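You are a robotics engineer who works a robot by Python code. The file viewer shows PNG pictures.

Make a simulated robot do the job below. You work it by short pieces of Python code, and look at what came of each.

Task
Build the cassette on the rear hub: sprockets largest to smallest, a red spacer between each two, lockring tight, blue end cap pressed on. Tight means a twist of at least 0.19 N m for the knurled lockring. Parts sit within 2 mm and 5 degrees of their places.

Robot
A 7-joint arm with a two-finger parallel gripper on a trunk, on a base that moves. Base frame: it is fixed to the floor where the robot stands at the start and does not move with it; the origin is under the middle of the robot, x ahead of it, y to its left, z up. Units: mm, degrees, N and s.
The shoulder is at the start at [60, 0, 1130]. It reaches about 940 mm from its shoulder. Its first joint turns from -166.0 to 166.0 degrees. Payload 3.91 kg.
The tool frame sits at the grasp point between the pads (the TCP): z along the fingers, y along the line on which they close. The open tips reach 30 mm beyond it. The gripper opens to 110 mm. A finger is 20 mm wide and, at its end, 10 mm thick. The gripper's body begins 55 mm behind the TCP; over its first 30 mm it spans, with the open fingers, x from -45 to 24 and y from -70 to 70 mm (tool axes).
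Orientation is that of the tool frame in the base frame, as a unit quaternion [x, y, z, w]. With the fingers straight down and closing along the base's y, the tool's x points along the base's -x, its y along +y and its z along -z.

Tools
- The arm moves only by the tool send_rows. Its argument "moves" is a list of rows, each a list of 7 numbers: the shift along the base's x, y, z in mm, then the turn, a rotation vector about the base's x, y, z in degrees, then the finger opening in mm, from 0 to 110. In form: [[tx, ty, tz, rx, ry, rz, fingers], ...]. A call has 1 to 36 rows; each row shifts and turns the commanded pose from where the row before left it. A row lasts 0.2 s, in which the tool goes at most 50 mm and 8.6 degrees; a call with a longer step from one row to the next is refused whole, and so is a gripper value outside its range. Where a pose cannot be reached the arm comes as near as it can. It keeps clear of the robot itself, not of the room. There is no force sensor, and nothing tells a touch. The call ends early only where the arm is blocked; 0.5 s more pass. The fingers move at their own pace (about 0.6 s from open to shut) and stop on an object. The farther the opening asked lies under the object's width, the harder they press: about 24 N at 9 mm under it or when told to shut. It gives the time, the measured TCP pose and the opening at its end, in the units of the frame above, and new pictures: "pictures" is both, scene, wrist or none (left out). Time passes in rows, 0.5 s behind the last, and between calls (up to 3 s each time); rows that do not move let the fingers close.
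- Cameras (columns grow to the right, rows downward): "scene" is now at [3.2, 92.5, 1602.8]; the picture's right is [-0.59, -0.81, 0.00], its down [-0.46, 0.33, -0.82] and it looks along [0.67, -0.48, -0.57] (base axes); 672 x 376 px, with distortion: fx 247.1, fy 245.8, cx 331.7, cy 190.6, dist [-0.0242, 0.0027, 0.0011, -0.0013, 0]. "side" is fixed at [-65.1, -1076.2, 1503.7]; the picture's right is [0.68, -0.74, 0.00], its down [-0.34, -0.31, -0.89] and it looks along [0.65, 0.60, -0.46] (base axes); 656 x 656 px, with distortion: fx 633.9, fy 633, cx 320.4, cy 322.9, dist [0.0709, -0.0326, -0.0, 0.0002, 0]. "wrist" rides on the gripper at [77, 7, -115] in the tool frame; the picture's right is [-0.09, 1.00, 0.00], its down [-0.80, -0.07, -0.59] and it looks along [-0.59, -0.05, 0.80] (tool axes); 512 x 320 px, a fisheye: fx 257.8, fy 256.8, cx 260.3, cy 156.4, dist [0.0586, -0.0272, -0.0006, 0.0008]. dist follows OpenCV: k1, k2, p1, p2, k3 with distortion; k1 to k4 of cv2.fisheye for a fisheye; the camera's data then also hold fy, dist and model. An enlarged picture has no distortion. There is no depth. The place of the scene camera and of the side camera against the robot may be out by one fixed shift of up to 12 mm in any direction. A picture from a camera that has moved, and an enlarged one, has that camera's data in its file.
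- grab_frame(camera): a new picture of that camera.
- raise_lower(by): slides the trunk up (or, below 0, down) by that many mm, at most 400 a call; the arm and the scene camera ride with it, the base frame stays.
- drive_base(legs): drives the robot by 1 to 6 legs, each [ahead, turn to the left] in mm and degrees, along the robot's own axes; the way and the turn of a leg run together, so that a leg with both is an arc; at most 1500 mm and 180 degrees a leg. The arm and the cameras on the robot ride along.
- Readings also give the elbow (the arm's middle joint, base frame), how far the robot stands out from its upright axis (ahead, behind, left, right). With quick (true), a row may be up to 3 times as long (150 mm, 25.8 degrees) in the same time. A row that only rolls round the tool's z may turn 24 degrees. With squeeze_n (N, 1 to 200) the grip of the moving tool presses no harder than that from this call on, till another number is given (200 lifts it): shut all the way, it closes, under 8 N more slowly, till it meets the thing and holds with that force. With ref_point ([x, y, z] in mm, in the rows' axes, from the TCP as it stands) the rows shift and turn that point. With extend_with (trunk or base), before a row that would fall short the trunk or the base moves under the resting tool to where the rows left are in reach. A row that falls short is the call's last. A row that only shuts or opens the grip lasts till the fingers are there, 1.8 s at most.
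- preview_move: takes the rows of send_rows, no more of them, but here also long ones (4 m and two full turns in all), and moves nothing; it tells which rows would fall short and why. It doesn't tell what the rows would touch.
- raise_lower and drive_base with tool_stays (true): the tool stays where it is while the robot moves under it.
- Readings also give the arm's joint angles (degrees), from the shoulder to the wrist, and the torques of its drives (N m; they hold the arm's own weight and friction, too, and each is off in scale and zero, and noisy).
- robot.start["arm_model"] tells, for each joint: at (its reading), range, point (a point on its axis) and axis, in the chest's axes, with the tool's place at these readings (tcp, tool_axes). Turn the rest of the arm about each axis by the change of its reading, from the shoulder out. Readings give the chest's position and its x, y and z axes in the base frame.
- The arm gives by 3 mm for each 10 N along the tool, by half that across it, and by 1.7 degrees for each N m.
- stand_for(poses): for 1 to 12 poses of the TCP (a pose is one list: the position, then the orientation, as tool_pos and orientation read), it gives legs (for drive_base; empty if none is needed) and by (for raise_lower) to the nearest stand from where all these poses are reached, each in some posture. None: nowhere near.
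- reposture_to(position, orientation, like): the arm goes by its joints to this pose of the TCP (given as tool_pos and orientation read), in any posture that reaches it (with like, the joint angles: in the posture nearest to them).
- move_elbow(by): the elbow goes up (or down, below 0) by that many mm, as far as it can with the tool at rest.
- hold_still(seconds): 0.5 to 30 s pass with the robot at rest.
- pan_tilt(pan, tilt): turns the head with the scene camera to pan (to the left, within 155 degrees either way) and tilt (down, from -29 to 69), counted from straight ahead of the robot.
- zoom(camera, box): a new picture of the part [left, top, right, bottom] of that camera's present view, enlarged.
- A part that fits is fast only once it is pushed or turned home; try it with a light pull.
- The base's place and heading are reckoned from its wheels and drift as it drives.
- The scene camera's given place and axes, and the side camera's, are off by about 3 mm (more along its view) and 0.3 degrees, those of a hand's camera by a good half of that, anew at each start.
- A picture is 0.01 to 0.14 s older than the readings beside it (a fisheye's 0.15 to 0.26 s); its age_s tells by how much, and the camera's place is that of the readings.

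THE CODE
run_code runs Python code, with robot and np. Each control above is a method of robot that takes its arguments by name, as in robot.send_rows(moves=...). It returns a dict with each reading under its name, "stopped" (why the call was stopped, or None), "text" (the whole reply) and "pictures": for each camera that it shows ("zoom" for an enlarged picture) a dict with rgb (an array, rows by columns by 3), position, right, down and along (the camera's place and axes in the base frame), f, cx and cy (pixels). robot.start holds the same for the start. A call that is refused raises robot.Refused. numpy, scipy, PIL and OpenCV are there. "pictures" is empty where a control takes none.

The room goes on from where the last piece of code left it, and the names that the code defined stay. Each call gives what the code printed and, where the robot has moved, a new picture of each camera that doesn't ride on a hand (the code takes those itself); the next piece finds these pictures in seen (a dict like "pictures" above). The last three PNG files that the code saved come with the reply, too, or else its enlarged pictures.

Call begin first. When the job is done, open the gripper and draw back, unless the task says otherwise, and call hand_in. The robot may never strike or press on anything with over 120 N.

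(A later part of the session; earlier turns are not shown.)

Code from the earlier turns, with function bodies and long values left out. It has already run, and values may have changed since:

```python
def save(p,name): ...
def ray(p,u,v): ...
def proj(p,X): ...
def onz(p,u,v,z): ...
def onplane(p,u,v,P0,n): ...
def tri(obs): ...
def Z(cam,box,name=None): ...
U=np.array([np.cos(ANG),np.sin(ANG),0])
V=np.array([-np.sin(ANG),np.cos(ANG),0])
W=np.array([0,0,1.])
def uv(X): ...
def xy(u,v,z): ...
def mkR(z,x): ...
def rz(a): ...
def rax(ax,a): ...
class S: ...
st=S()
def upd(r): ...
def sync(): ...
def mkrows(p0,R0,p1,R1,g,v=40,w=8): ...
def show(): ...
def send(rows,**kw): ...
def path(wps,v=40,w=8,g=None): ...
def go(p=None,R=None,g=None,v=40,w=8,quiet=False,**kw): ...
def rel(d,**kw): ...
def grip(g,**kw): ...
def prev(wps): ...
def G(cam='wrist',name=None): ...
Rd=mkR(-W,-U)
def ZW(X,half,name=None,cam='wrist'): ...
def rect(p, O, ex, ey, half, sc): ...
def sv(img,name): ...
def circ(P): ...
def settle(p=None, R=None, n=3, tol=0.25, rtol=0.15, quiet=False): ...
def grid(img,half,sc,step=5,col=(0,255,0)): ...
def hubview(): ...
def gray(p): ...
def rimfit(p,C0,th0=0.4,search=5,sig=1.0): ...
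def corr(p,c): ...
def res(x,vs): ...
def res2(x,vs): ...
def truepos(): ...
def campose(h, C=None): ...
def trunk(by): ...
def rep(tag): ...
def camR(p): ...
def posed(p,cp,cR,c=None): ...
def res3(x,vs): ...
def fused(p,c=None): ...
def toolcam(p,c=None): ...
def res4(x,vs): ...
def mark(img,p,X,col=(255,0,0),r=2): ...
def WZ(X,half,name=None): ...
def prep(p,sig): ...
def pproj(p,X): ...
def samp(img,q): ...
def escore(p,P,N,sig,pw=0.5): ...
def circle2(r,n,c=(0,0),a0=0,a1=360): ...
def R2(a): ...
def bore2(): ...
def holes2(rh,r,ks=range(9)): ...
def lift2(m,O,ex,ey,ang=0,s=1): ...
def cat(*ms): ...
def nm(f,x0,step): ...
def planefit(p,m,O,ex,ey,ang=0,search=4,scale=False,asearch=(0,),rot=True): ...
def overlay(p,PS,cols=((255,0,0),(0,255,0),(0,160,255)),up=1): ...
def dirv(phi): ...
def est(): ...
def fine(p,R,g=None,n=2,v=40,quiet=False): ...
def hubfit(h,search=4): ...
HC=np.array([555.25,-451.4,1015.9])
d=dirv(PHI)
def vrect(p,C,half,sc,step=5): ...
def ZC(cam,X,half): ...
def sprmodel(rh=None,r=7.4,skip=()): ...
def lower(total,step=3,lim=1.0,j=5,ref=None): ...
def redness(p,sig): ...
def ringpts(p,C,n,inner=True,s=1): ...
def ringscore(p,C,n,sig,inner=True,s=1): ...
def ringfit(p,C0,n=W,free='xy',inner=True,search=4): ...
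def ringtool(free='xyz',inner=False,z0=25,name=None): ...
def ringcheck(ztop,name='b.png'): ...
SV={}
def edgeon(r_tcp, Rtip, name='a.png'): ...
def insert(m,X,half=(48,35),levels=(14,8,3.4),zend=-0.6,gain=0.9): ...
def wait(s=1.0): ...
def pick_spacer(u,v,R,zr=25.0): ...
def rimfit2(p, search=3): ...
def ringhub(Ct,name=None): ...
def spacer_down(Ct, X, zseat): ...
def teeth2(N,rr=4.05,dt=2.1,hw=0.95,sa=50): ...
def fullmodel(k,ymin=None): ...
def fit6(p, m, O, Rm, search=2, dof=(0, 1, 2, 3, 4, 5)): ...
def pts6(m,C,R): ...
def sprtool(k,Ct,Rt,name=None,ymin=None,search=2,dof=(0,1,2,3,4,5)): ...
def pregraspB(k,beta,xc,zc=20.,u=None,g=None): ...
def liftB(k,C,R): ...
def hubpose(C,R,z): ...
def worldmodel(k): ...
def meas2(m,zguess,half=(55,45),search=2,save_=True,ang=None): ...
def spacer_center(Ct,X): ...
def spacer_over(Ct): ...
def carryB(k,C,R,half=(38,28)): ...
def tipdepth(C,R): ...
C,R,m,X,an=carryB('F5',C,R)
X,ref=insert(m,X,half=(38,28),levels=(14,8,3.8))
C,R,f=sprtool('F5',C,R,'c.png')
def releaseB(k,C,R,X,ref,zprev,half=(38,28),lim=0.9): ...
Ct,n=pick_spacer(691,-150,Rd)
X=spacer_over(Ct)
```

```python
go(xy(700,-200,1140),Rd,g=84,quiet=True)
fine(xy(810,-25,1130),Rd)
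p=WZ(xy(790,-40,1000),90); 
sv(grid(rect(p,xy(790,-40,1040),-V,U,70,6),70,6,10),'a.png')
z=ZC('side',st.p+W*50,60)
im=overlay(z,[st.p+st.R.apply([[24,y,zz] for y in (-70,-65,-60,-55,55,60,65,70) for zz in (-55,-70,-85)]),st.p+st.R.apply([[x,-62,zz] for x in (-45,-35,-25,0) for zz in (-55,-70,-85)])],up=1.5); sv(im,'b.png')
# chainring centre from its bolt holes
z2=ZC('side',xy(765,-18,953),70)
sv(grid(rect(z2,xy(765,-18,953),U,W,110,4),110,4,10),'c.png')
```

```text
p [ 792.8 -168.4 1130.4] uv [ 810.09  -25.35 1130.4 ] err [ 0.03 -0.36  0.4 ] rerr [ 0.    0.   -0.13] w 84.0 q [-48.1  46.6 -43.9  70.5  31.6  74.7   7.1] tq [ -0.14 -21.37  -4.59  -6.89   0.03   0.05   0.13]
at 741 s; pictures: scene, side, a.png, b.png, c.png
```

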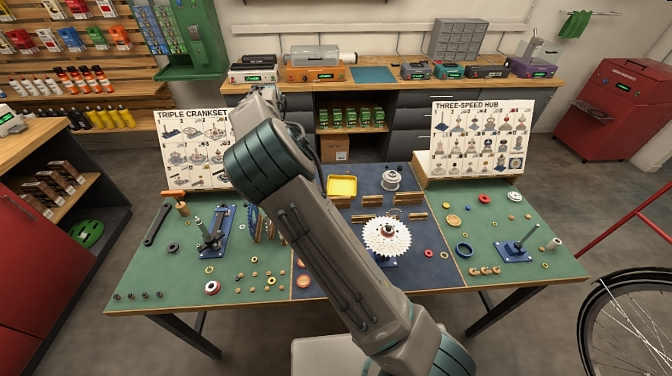

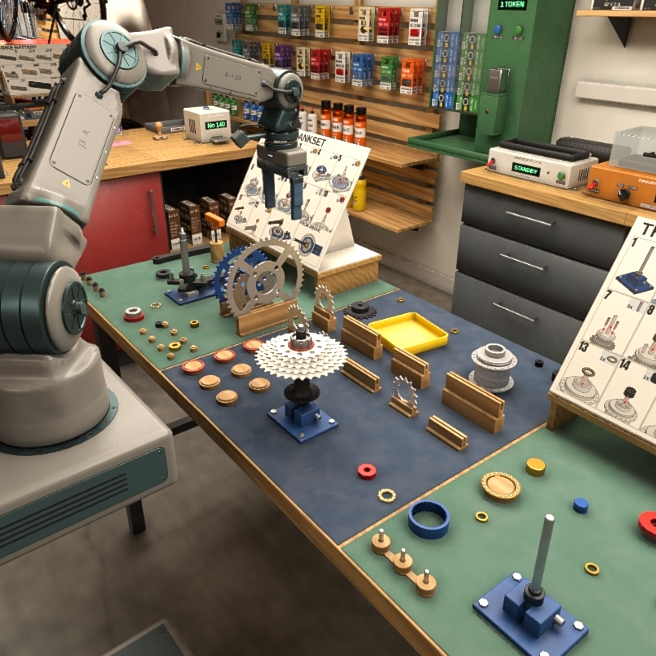

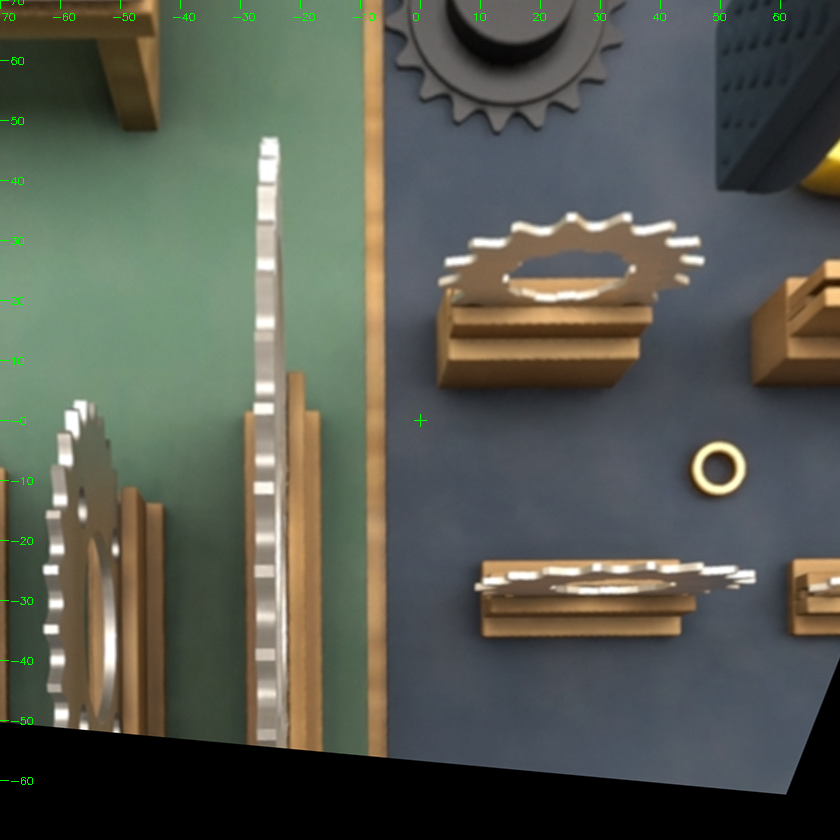

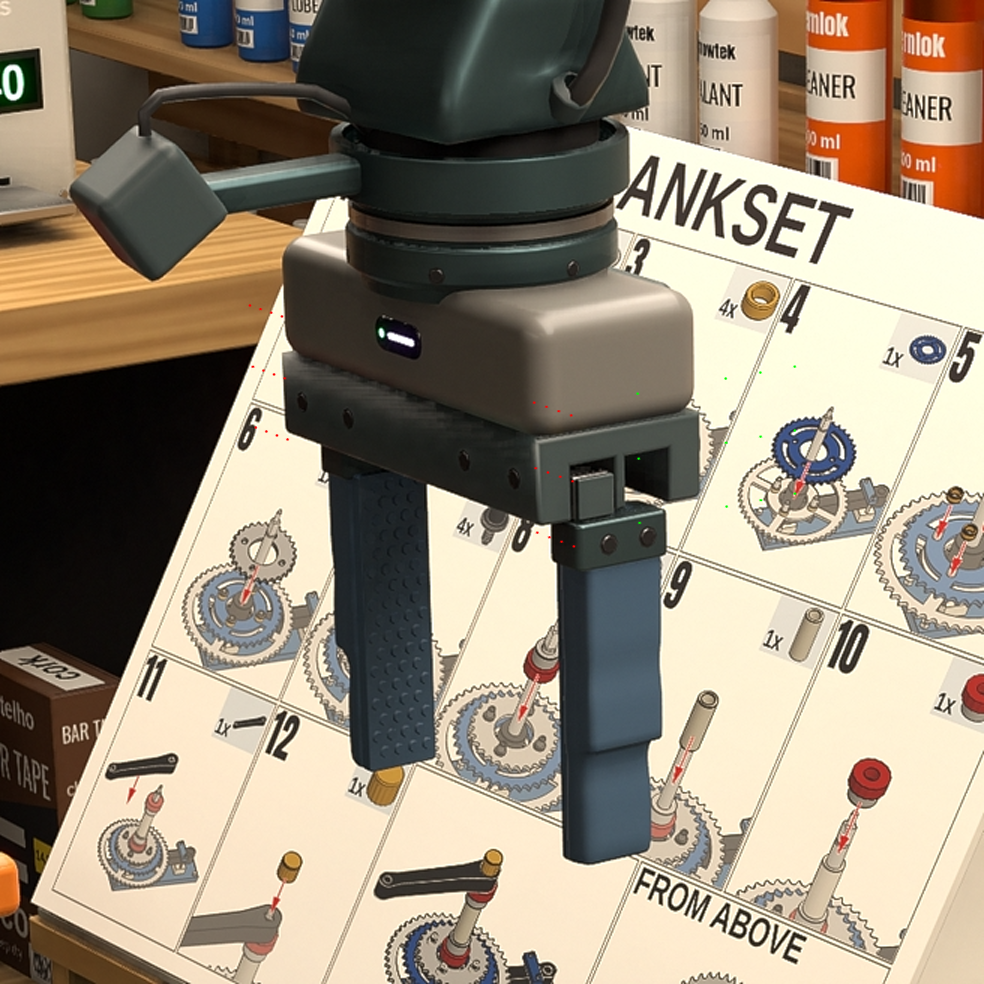

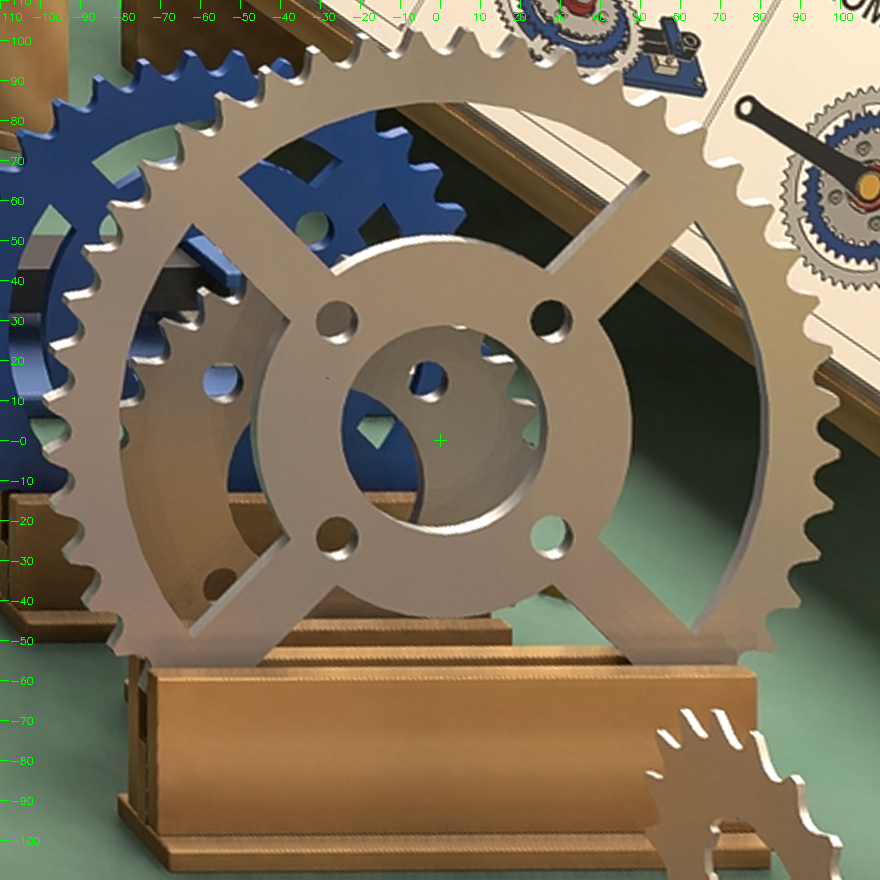

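```python
go(xy(780,-110,1130),Rd,quiet=True)
C,R,Rt=pregraspB('F1',8,-6); show()
sv(ZC('side',SV['F1']['O2']+W*40,60)['rgb'],'b.png')
```

```text
sprocket in tool [-0.51 -0.52 36.09] turn [ 1.51  0.47 -0.17] 7.24
  sprocket in tool [-4.76 -0.62 19.67] turn [ 1.55  0.51 -0.14] 6.98
  target [-5.11 -0.4  19.87]
p [ 744.3 -245.   913.1] uv [ 775.92 -109.32  913.1 ] err [ 0.93 -0.71 -0.99] rerr [ 0.04  0.05 -0.15] w 89.8 q [-43.6  52.  -33.5 100.8  45.2  32.7 -13.9] tq [ -0.04 -20.77  -4.48  -4.84   0.04  -0.12   0.07]
at 749 s; pictures: scene, side, a.png, b.png
```

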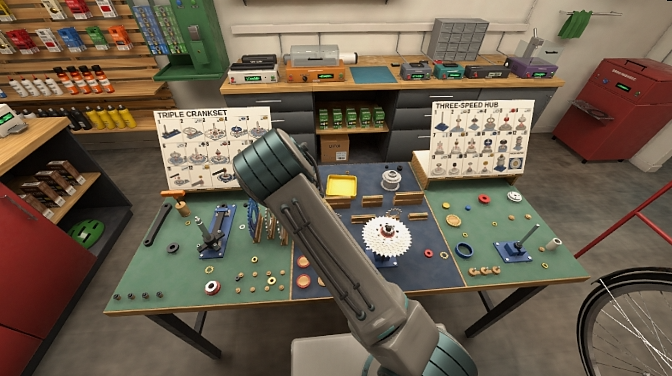

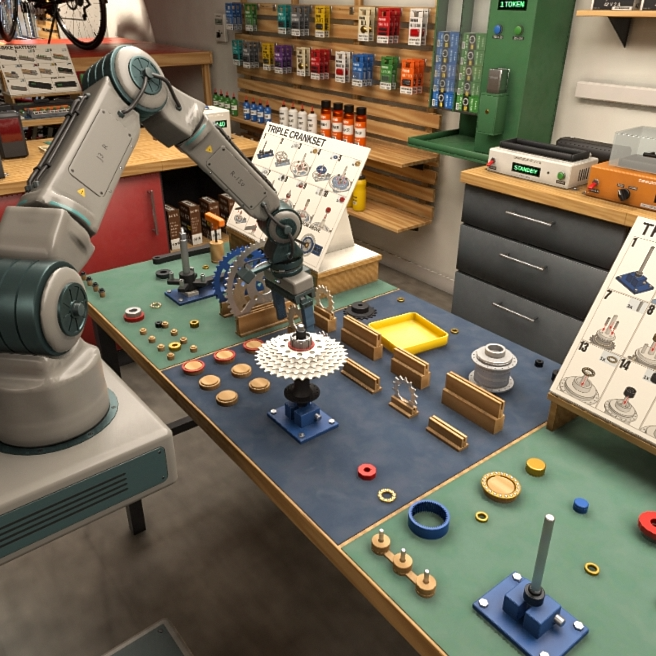

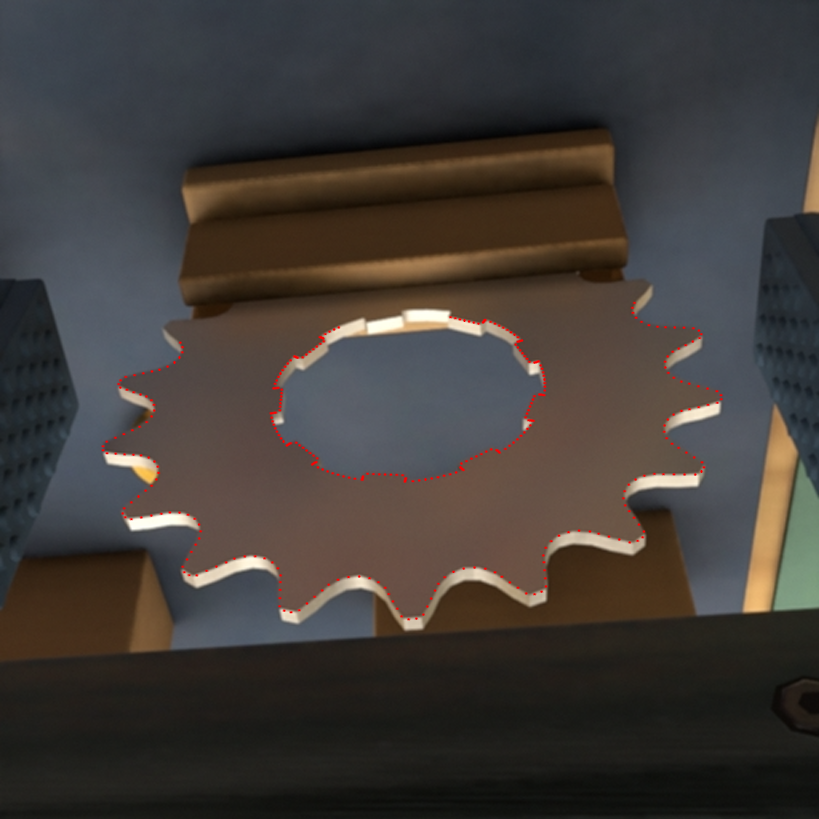

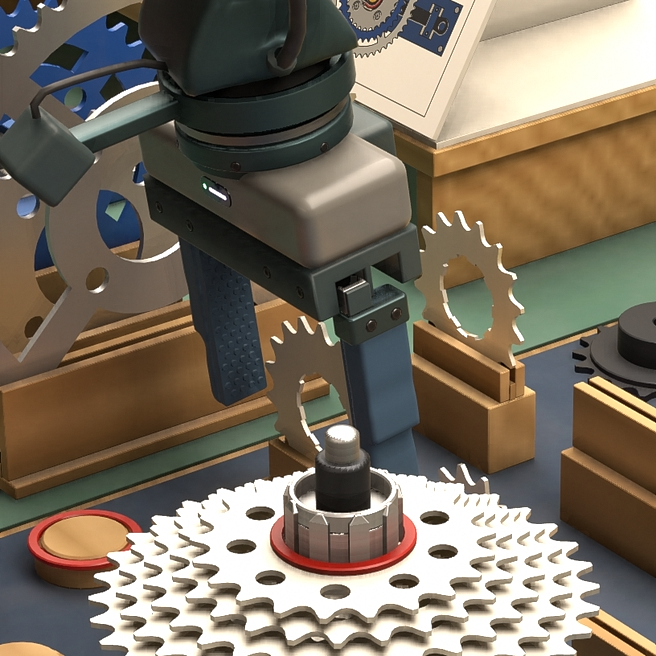

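```python
C,R,m,X,an=carryB('F1',C,R,half=(34,26))
assert np.linalg.norm(X-[0,0,29])<4.5 and abs(np.mean(an))<1.2
X,ref=insert(m,X,half=(34,26),levels=(14,8,3.8))
C,R,f=sprtool('F1',C,R,'c.png'); print(tipdepth(C,R))
```

```text
width 80.0
width 74.9
[  0.11 -20.64  -4.39  -4.73   0.08  -0.11   0.09]
[ -0.61 -20.34  -4.83  -5.42  -0.04  -0.05   0.14]
  sprocket in tool [-4.76 -0.44 19.4 ] turn [ 0.4  -0.06 -0.36] 6.45
p [ 548.5 -434.9 1142.5] uv [ 616.85 -330.9  1142.5 ] err [ 0.31 -0.92 -0.18] rerr [ 0.03  0.06 -0.06] w 74.9 q [-91.6  60.  -77.9 145.4 -70.5  27.7 -24. ] tq [  0.32 -12.26  -6.5   -1.9   -0.17   1.18   0.05]
p [ 548.7 -432.7 1052.3] uv [ 616.65 -328.7  1052.3 ] err [0.51 1.28 0.62] rerr [0.04 0.05 0.07] w 74.9 q [-86.   73.4 -63.8 143.3 -67.   23.2 -10.1] tq [ -0.12 -13.74  -7.26   1.2   -0.1    1.23   0.09]
  sprocket in tool [-4.76 -0.42 19.39] turn [-0.17 -0.13  0.08] 10.14
  tri [ 0.74 -1.15 28.84] [0.04, 0.04] turn/score [np.float64(0.74), np.float64(8.0), np.float64(0.32), np.float64(9.3)]
  tri [ 0.    0.06 13.47] [0.07, 0.07] turn/score [np.float64(0.29), np.float64(8.3), np.float64(0.3), np.float64(9.3)]
  tri [ 0.69 -0.75  7.4 ] [0.06, 0.06] turn/score [np.float64(0.43), np.float64(8.2), np.float64(0.35), np.float64(8.7)]
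  tri [-0.02  1.01  3.72] [0.01, 0.01] turn/score [np.float64(0.24), np.float64(7.7), np.float64(0.27), np.float64(8.0)]
  tri [-0.99 -0.73  1.77] [0.04, 0.04] turn/score [np.float64(0.87), np.float64(6.7), np.float64(0.16), np.float64(7.8)]
  dtq [-0.13  0.16  1.21 -0.65 -0.01 -0.68 -0.05]
  tri [-0.88 -0.72  1.79] [0.02, 0.02] turn/score [np.float64(0.83), np.float64(6.7), np.float64(0.05), np.float64(7.9)]
  dtq [-0.42 -0.24  2.09 -1.53 -0.09 -1.25 -0.09]
  tri [ 0.41 -0.01  0.74] [0.09, 0.09] turn/score [np.float64(-0.69), np.float64(6.9), np.float64(-0.02), np.float64(8.1)]
  dtq [-0.7  -0.16  0.21 -1.7  -0.21 -0.29  0.02]
  tri [ 0.3  -0.05  0.67] [0.02, 0.02] turn/score [np.float64(-0.72), np.float64(6.8), np.float64(0.02), np.float64(8.0)]
  dtq [-0.3   0.25 -0.06 -1.08 -0.16 -0.05  0.  ]
  sprocket in tool [-4.63 -0.45 19.35] turn [ 0.41  0.04 -0.05] 9.89
6.424888104957575
at 779 s; pictures: scene, side, a.png, c.png
```

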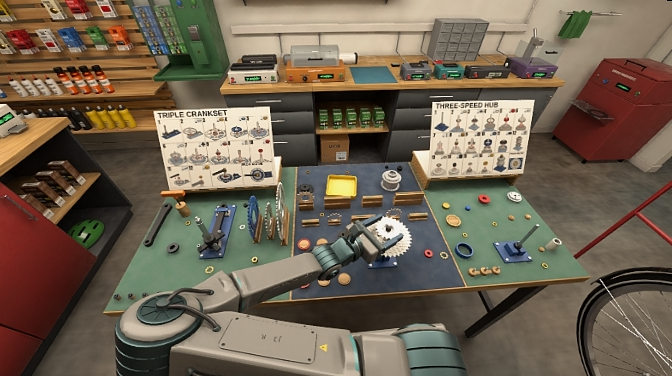

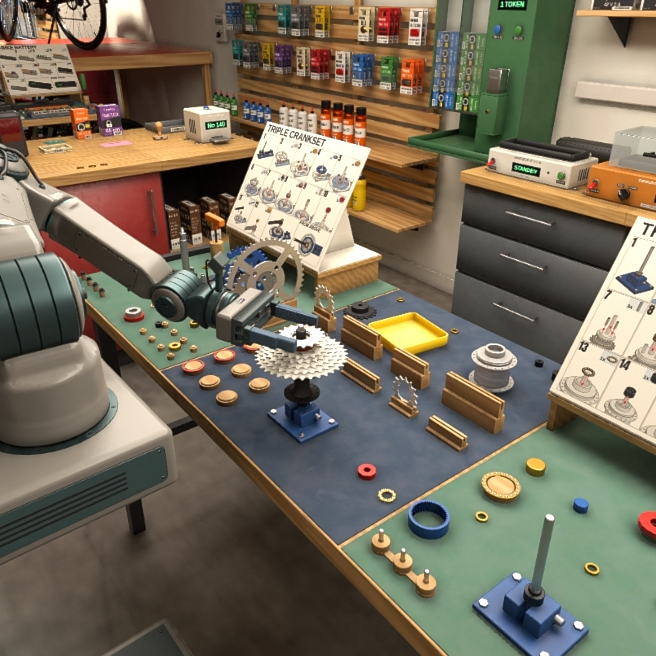

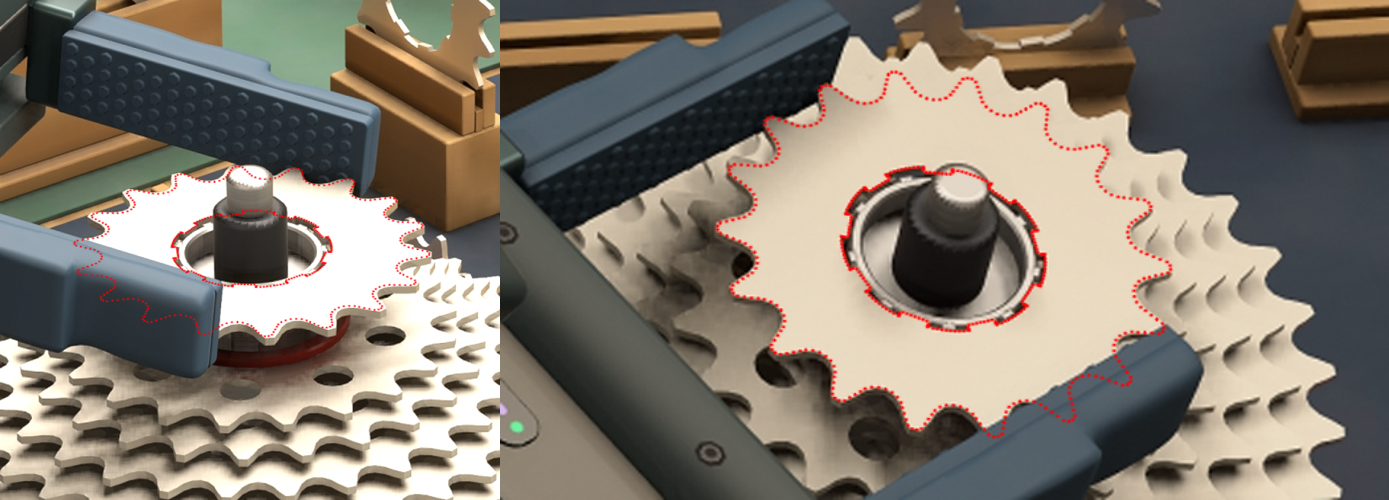

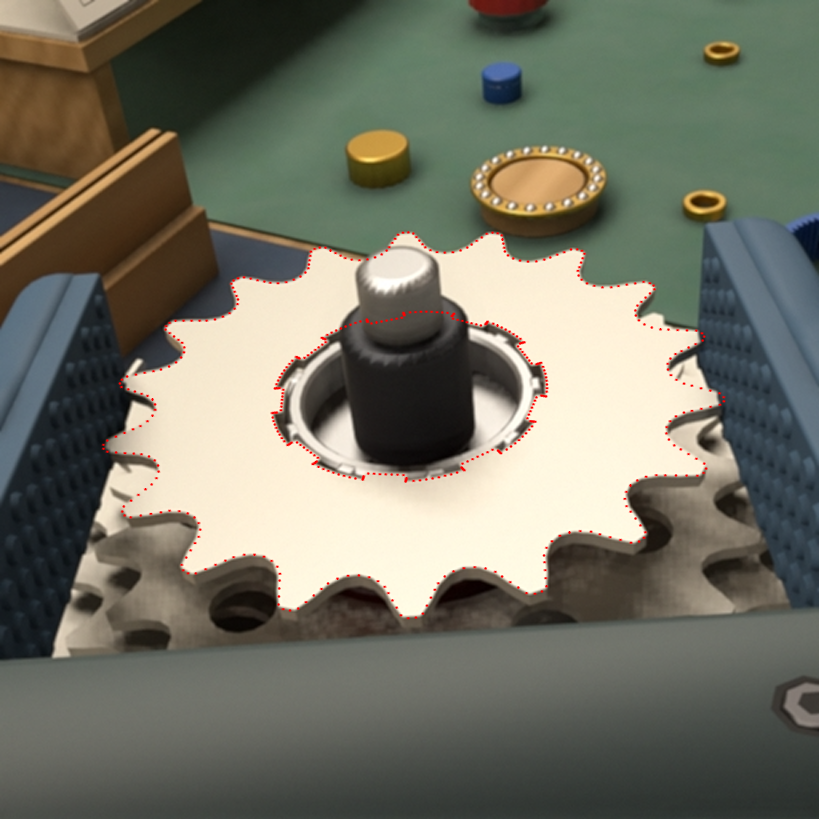

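```python
rel([-0.4,-0.2,0],quiet=True)
releaseB('F1',C,R,X,ref,-17.1,half=(34,26))
RC=mkR(-W,-V)
Ct,n=pick_spacer(692,-86,RC)
X=spacer_over(Ct)
assert spacer_down(Ct,X,-12.75)
```

```text
down 3.5 err [ 2.5  -1.87  0.13] tq [ -1.2  -14.16  -6.34   1.42   0.08   1.02   0.1 ]
  down 7.0 err [ 0.3  -0.97  0.25] tq [ -0.26 -14.07  -7.04   1.76  -0.04   1.2    0.14]
  down 10.5 err [ 1.7  -1.87  0.26] tq [ -0.04 -13.96  -7.02   1.82   0.01   1.19   0.08]
width 86.8
  tri [ -0.06   0.12 -12.77] [0.28, 0.28] turn/score [np.float64(0.06), np.float64(6.1), np.float64(0.17), np.float64(6.3)]
[-78.8  17.1 -74.8 121.8  20.3  55.5  -5.3]
[-75.3  14.7 -69.7 121.7  17.1  54.6  -2.3]
  spacer at [690.78 -84.9  860.49] 0.65
  ring in tool [ 1.92 -0.78 38.1 ] [ 0.  0. -1.] 0.65
  ring in tool [-0.44 -0.6  23.27] [ 0.  0. -1.] 0.65
  ring in tool [-1.32 -0.61 24.22] [ 0.  0. -1.] 0.65
  ring in tool [ 0.27 -0.49 25.32] [ 0.  0. -1.] 0.65
width 45.8
width 41.7
  ring in tool [ 0.25 -0.54 25.6 ] [-0.   -0.01 -1.  ] 0.61
  ring-hub: readings [ 0.7  -0.31  8.22] wrist [-1.64  2.68  8.22] side [2.1  3.17 8.22] tri [-0.48  2.09  8.7 ] [1.37, 1.37] fits 0.45 -0.19 0.25
  ring-hub: readings [ 1.92 -1.65  7.34] wrist [ 1.72 -1.03  7.34] side [1.96 0.9  7.34] tri [ 0.8  -0.74  8.51] [0.28, 0.28] fits 0.45 -0.24 0.24
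  ring-hub: readings [ 1.   -0.77  2.98] wrist [ 0.4  -0.31  2.98] side [1.15 2.08 2.98] tri [-0.6  -0.02  4.49] [0.18, 0.18] fits 0.47 -0.49 0.24
  z -2.0 [ 0.67 -0.41 -2.  ] [  0.03 -11.13  -3.69  -5.01  -0.1   -0.02   0.1 ]
  ring in tool [ 0.24 -0.45 25.6 ] [-0.03 -0.01 -1.  ] 0.58
  z -7.2 [ 0.27 -1.01 -1.55] [ -0.01 -11.76  -3.36  -4.99   0.04   0.03   0.07]
  ring in tool [ 0.27 -0.44 25.6 ] [-0.03 -0.01 -1.  ] 0.46
width 51.5
  seated ring top (on axis) [  0.    -0.   -10.36] 0.33
at 828 s; pictures: scene, side, a.png, c.png, b.png
```

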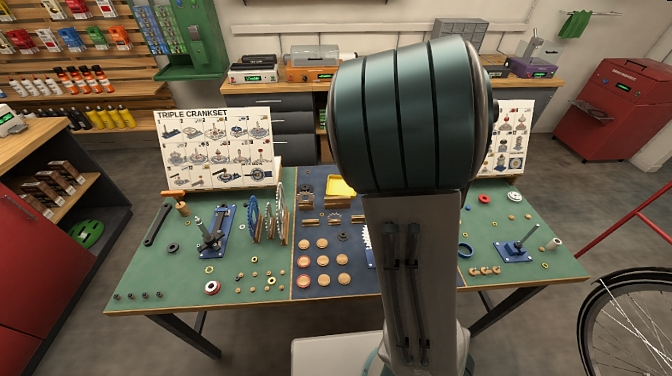

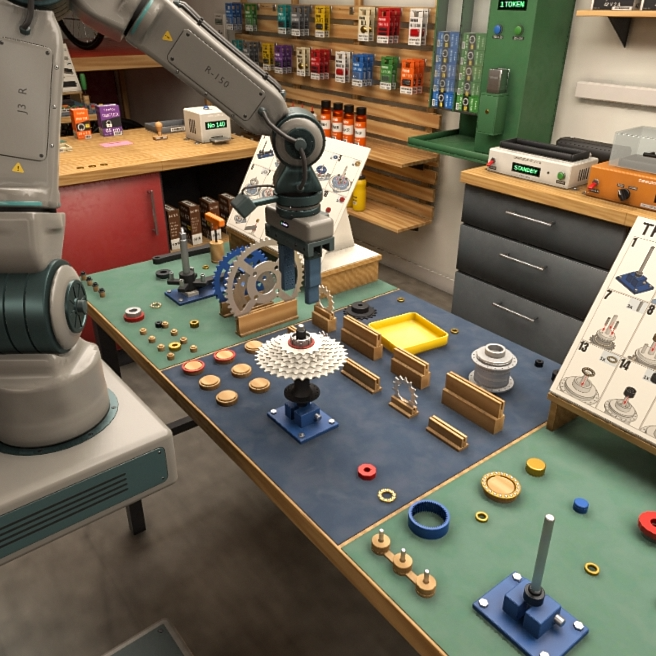

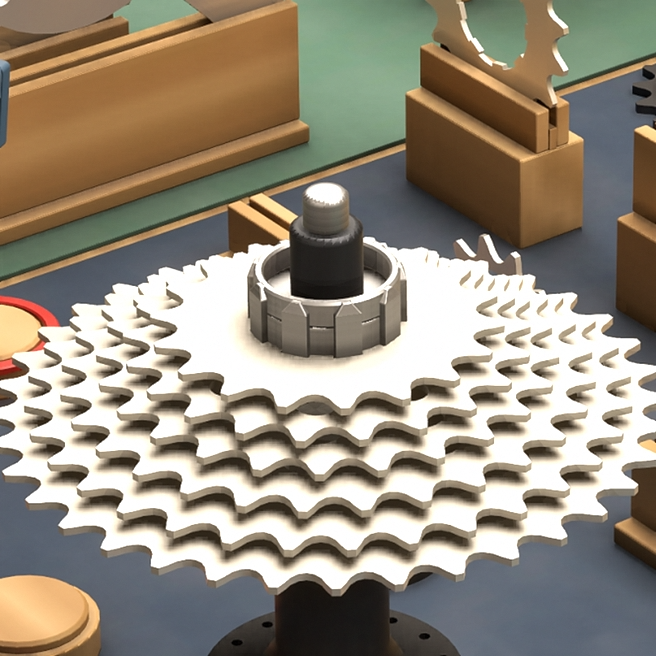

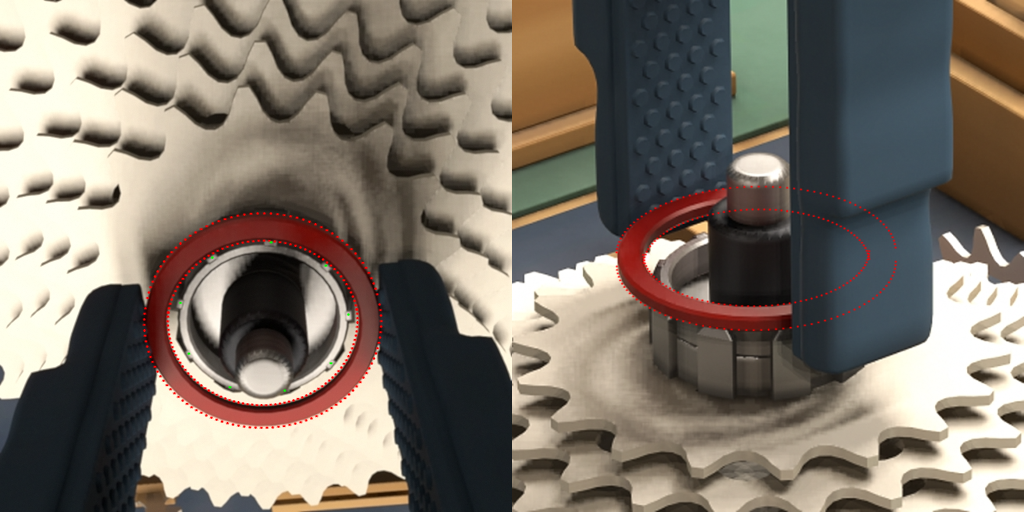

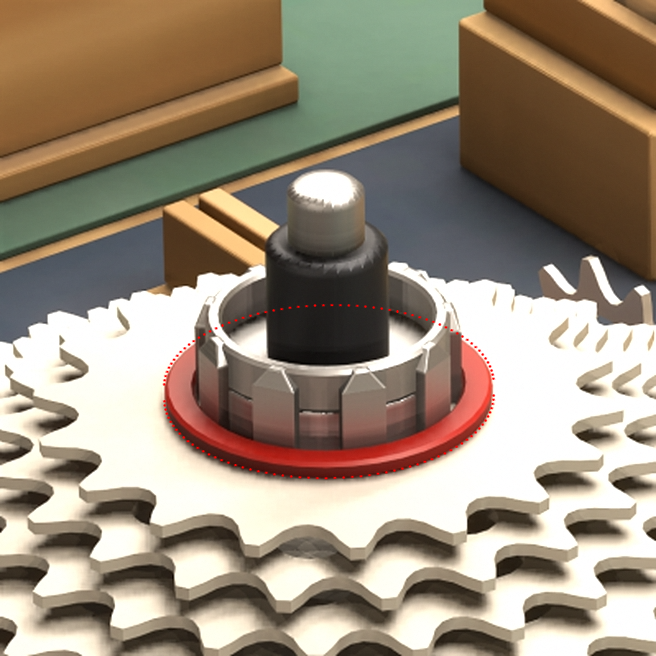

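```python
go(xy(780,-150,1130),Rd,quiet=True)
C,R,Rt=pregraspB('B1',7,-7,g=78); show()
sv(ZC('side',SV['B1']['O2']+W*40,60)['rgb'],'b.png')
```

```text
sprocket in tool [-2.23 -0.69 38.43] turn [ 0.16  0.53 -0.25] 6.48
  sprocket in tool [-6.33 -0.29 21.45] turn [ 0.21  0.48 -0.2 ] 6.57
  sprocket in tool [-5.43 -0.44 19.89] turn [ 0.22  0.53 -0.24] 6.64
  sprocket in tool [-5.43 -0.44 19.93] turn [ 0.23  0.51 -0.23] 6.58
  target [-6.11 -0.4  19.89]
p [ 824.3 -242.5  932.2] uv [854.22 -92.7  932.2 ] err [-0.26 -1.13 -0.3 ] rerr [ 0.18  0.08 -0.14] w 77.9 q [-43.4  62.3 -43.7  80.2  48.8  49.8 -10.6] tq [  0.05 -23.12  -5.89  -5.22   0.03  -0.1    0.09]
at 840 s; pictures: scene, side, a.png, b.png
```

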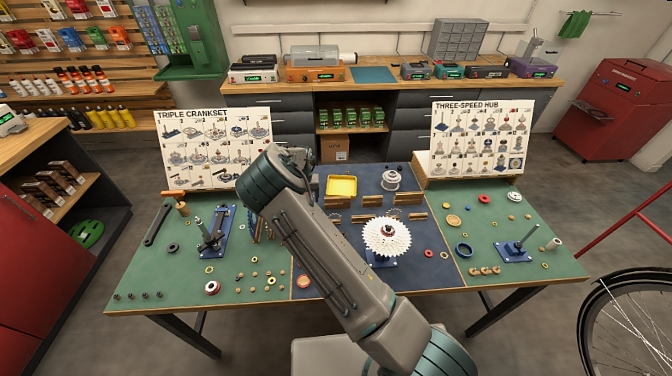

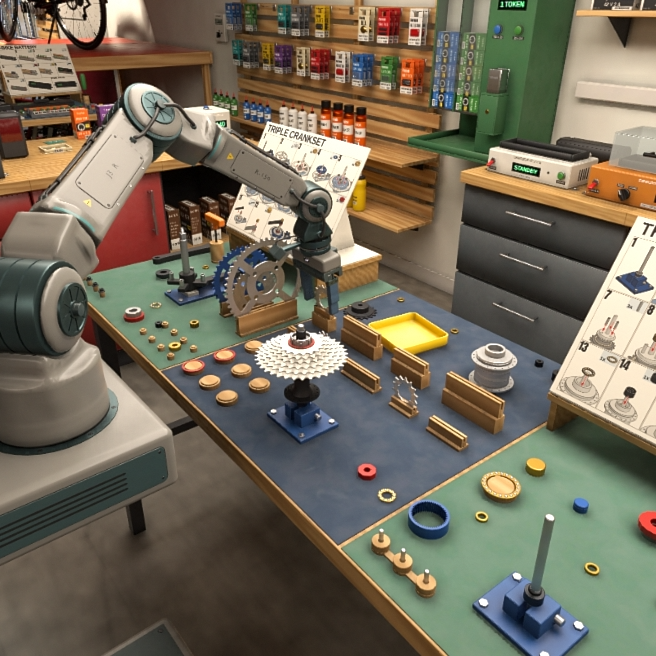

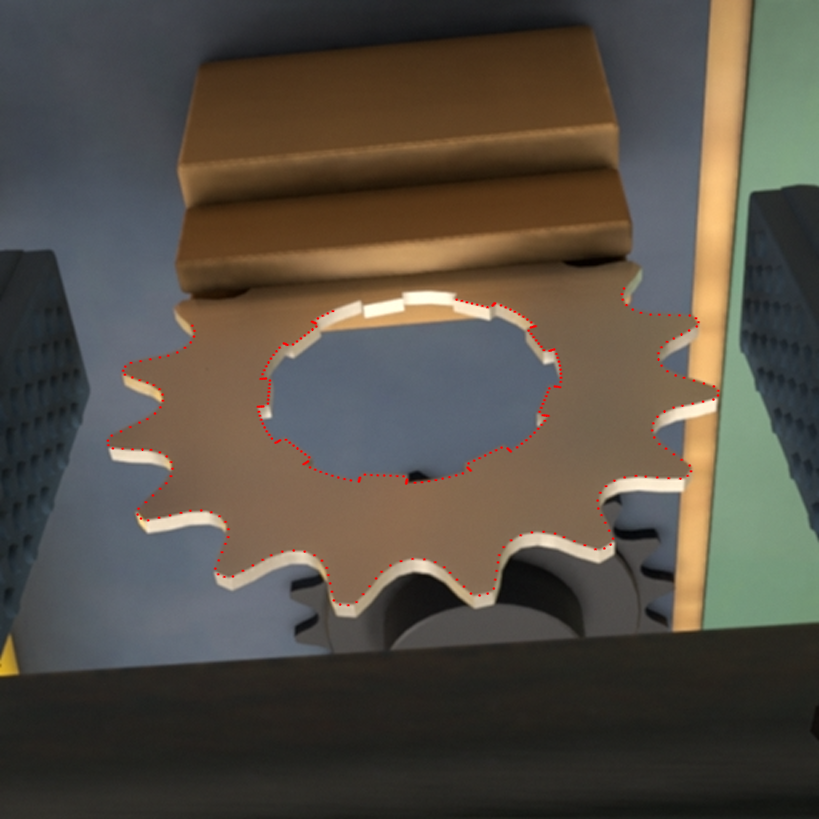

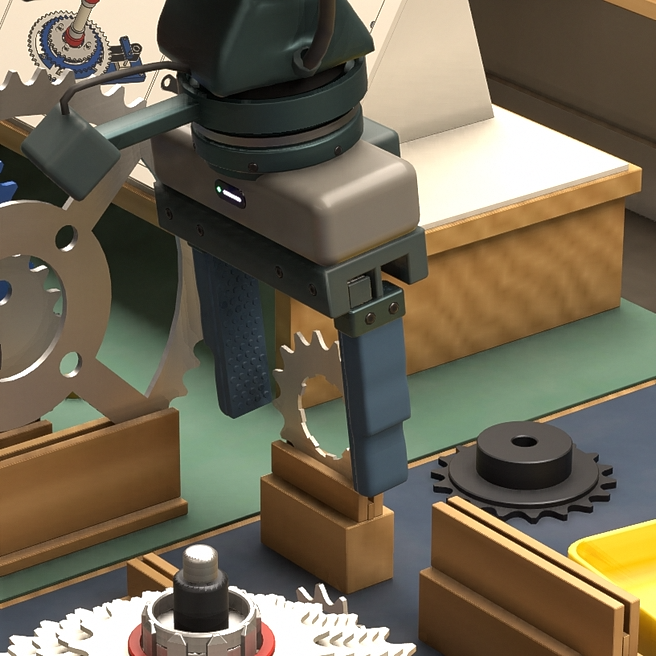

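```python
C,R,m,X,an=carryB('B1',C,R,half=(32,25))
assert np.linalg.norm(X-[0,0,29])<4.5 and abs(np.mean(an))<1.2
X,ref=insert(m,X,half=(32,25),levels=(14,8,3.8),gain=0.7)
C,R,f=sprtool('B1',C,R,'c.png'); print(tipdepth(C,R))
```

```text
width 71.9
width 66.9
[ -0.1  -23.16  -6.02  -5.27   0.03  -0.12   0.1 ]
[ -0.06 -22.27  -6.01  -5.59   0.    -0.09   0.11]
  sprocket in tool [-6.64 -0.44 18.67] turn [ 0.42  0.02 -0.54] 6.5
p [ 545.7 -434.  1144.9] uv [ 613.93 -330.51 1144.9 ] err [-2.73  0.92  0.34] rerr [0.36 0.05 0.21] w 66.9 q [-94.5  72.7 -85.5 146.  -49.6  14.3 -44. ] tq [  0.36 -12.74  -7.17  -1.61  -0.08   0.92   0.05]
p [ 548.8 -433.7 1054.5] uv [ 616.93 -329.66 1054.5 ] err [0.37 1.22 0.94] rerr [-0.18  0.14  0.04] w 66.9 q [-90.9  84.3 -70.6 143.7 -42.1  11.9 -33.7] tq [ -0.12 -13.06  -7.67   1.8   -0.15   1.     0.09]
  sprocket in tool [-6.61 -0.43 18.71] turn [-0.17 -0.04 -0.01] 9.43
  tri [-0.17  0.23 28.36] [0.04, 0.04] turn/score [np.float64(0.57), np.float64(6.9), np.float64(0.46), np.float64(9.0)]
  tri [ 1.99 -0.11 12.59] [0.03, 0.03] turn/score [np.float64(0.31), np.float64(7.5), np.float64(0.42), np.float64(9.1)]
  tri [-0.07 -0.16  7.84] [0.02, 0.02] turn/score [np.float64(-0.04), np.float64(7.0), np.float64(0.42), np.float64(8.2)]
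  tri [-0.07  0.2   4.  ] [0.05, 0.05] turn/score [np.float64(0.01), np.float64(6.4), np.float64(0.4), np.float64(7.9)]
  tri [-0.07  0.1   1.26] [0.01, 0.01] turn/score [np.float64(0.5), np.float64(6.1), np.float64(0.52), np.float64(8.2)]
  dtq [-0.11 -0.17  1.85  0.5   0.18 -0.56 -0.06]
  tri [-0.1   0.04  1.28] [0.0, 0.0] turn/score [np.float64(0.6), np.float64(6.1), np.float64(0.53), np.float64(8.2)]
  dtq [-0.05 -0.05  1.97  0.43  0.17 -0.51 -0.04]
  tri [-0.23 -0.06  1.3 ] [0.04, 0.04] turn/score [np.float64(0.59), np.float64(6.1), np.float64(0.48), np.float64(8.1)]
  dtq [-0.04 -0.22  2.    0.52  0.18 -0.45 -0.06]
  tri [-0.24 -0.12 -0.16] [0.0, 0.0] turn/score [np.float64(0.23), np.float64(6.3), np.float64(0.55), np.float64(8.2)]
  dtq [ 0.38  0.24  0.89  1.32  0.13  0.13 -0.03]
  sprocket in tool [-6.34 -0.45 18.37] turn [-0.02 -0.02  0.06] 9.41
4.962180424625966
at 871 s; pictures: scene, side, a.png, c.png
```

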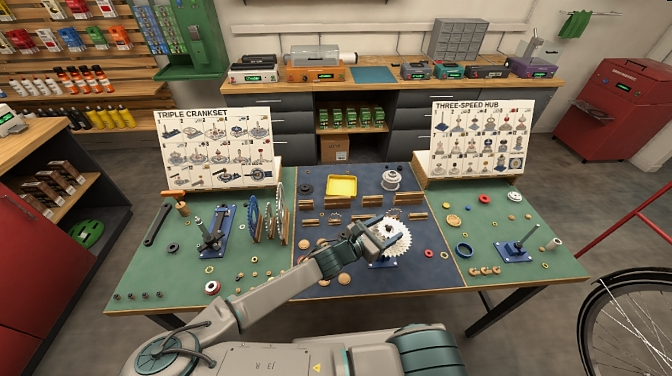

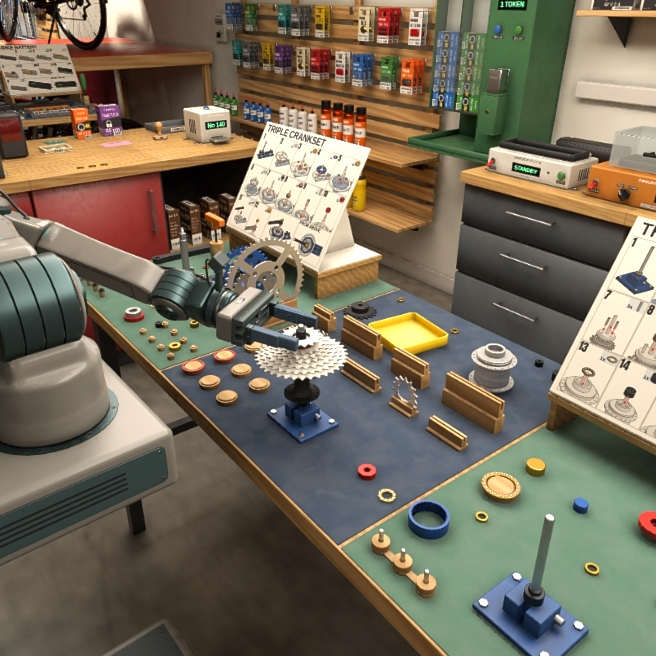

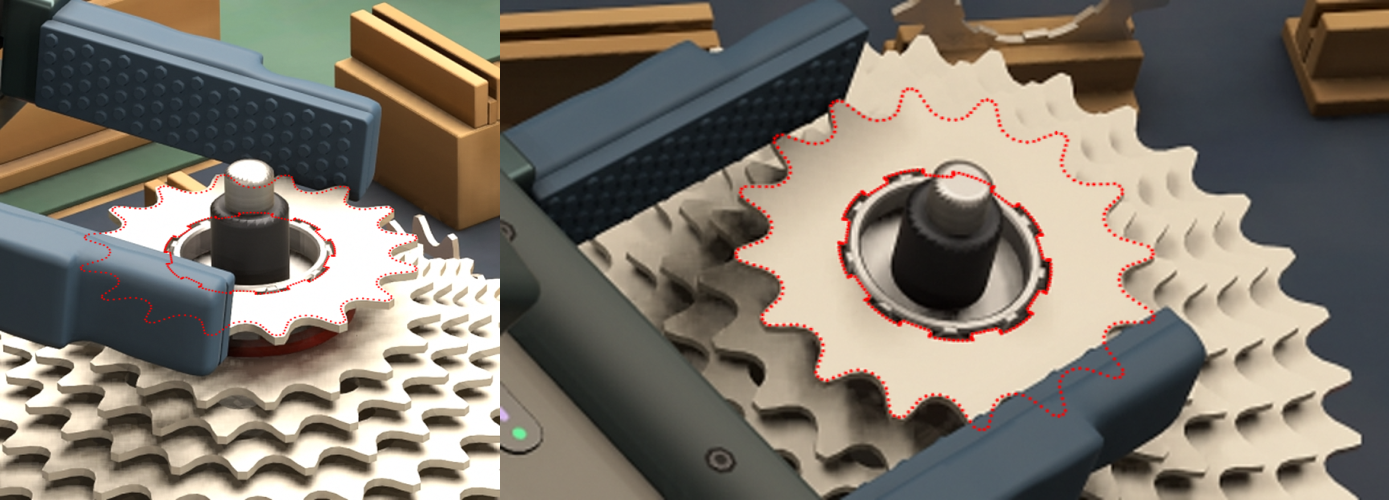

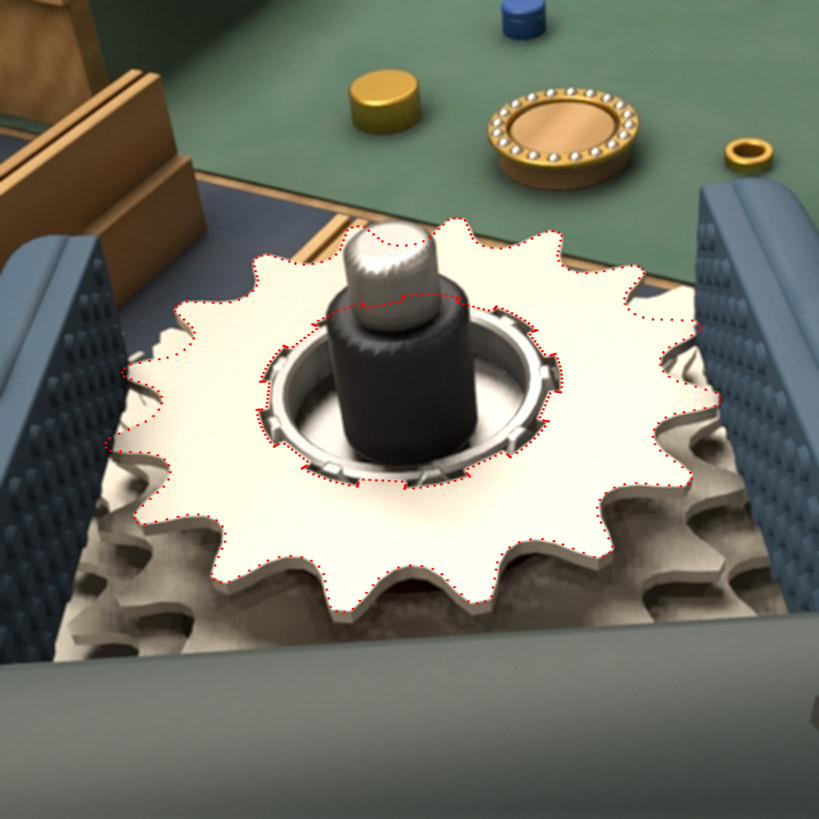

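```python
releaseB('B1',C,R,X,ref,-12.75,half=(32,25))
Ct,n=pick_spacer(623,-86,RC,zr=25.5)
X=spacer_over(Ct)
assert spacer_down(Ct,X,-8.45)
```

```text
down 3.4 err [ 0.74 -0.02  0.32] tq [ -0.59 -13.25  -7.4    2.56  -0.09   1.02   0.08]
  down 6.8 err [ 1.04  0.38 -0.97] tq [ -0.15 -13.53  -7.27   2.47  -0.09   1.01   0.08]
width 78.9
  tri [ 0.11 -0.04 -8.77] [0.14, 0.14] turn/score [np.float64(0.62), np.float64(6.6), np.float64(0.46), np.float64(6.2)]
[-83.8  27.4 -85.6 122.1  31.7  60.  -16.8]
[-64.2   9.6 -54.9 122.1   9.6  52.9   5.6]
  spacer at [622.91 -86.15 860.27] 0.65
  ring in tool [-0.57 -1.75 35.24] [ 0.  0. -1.] 0.65
  ring in tool [-0.03 -0.07 25.9 ] [ 0.  0. -1.] 0.65
width 45.8
width 41.7
  ring in tool [-0.09 -0.54 25.94] [ 0. -0. -1.] 0.57
  ring-hub: readings [-1.44  1.67  9.18] wrist [-1.24  1.49  9.18] side [0.46 5.01 9.18] tri [-2.5   1.84 11.45] [0.05, 0.05] fits 0.46 -0.43 0.28
  ring-hub: readings [0.72 0.45 6.78] wrist [0.53 0.51 6.78] side [1.08 2.55 6.78] tri [-0.33  0.78  8.03] [0.18, 0.18] fits 0.46 -0.32 0.24
  ring-hub: readings [ 2.36 -0.73  3.11] wrist [ 1.5  -0.2   3.11] side [2.47 2.18 3.11] tri [0.59 0.06 4.63] [0.09, 0.09] fits 0.46 -0.48 0.24
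  z -1.9 [-1.44  1.47 -1.36] [  0.69 -10.87  -3.53  -4.7   -0.3   -0.21   0.09]
  ring in tool [-0.08 -0.42 25.94] [-0.03 -0.01 -1.  ] 0.57
  z -3.2 [-1.54  1.57 -0.23] [  0.2  -10.32  -2.74  -3.56  -0.29   0.31   0.09]
  ring in tool [-0.08 -0.43 25.94] [-0.03 -0.01 -1.  ] 0.57
width 51.7
  seated ring top (on axis) [-0.05  0.05 -6.2 ] 0.33
at 917 s; pictures: scene, side, a.png, c.png, b.png
```

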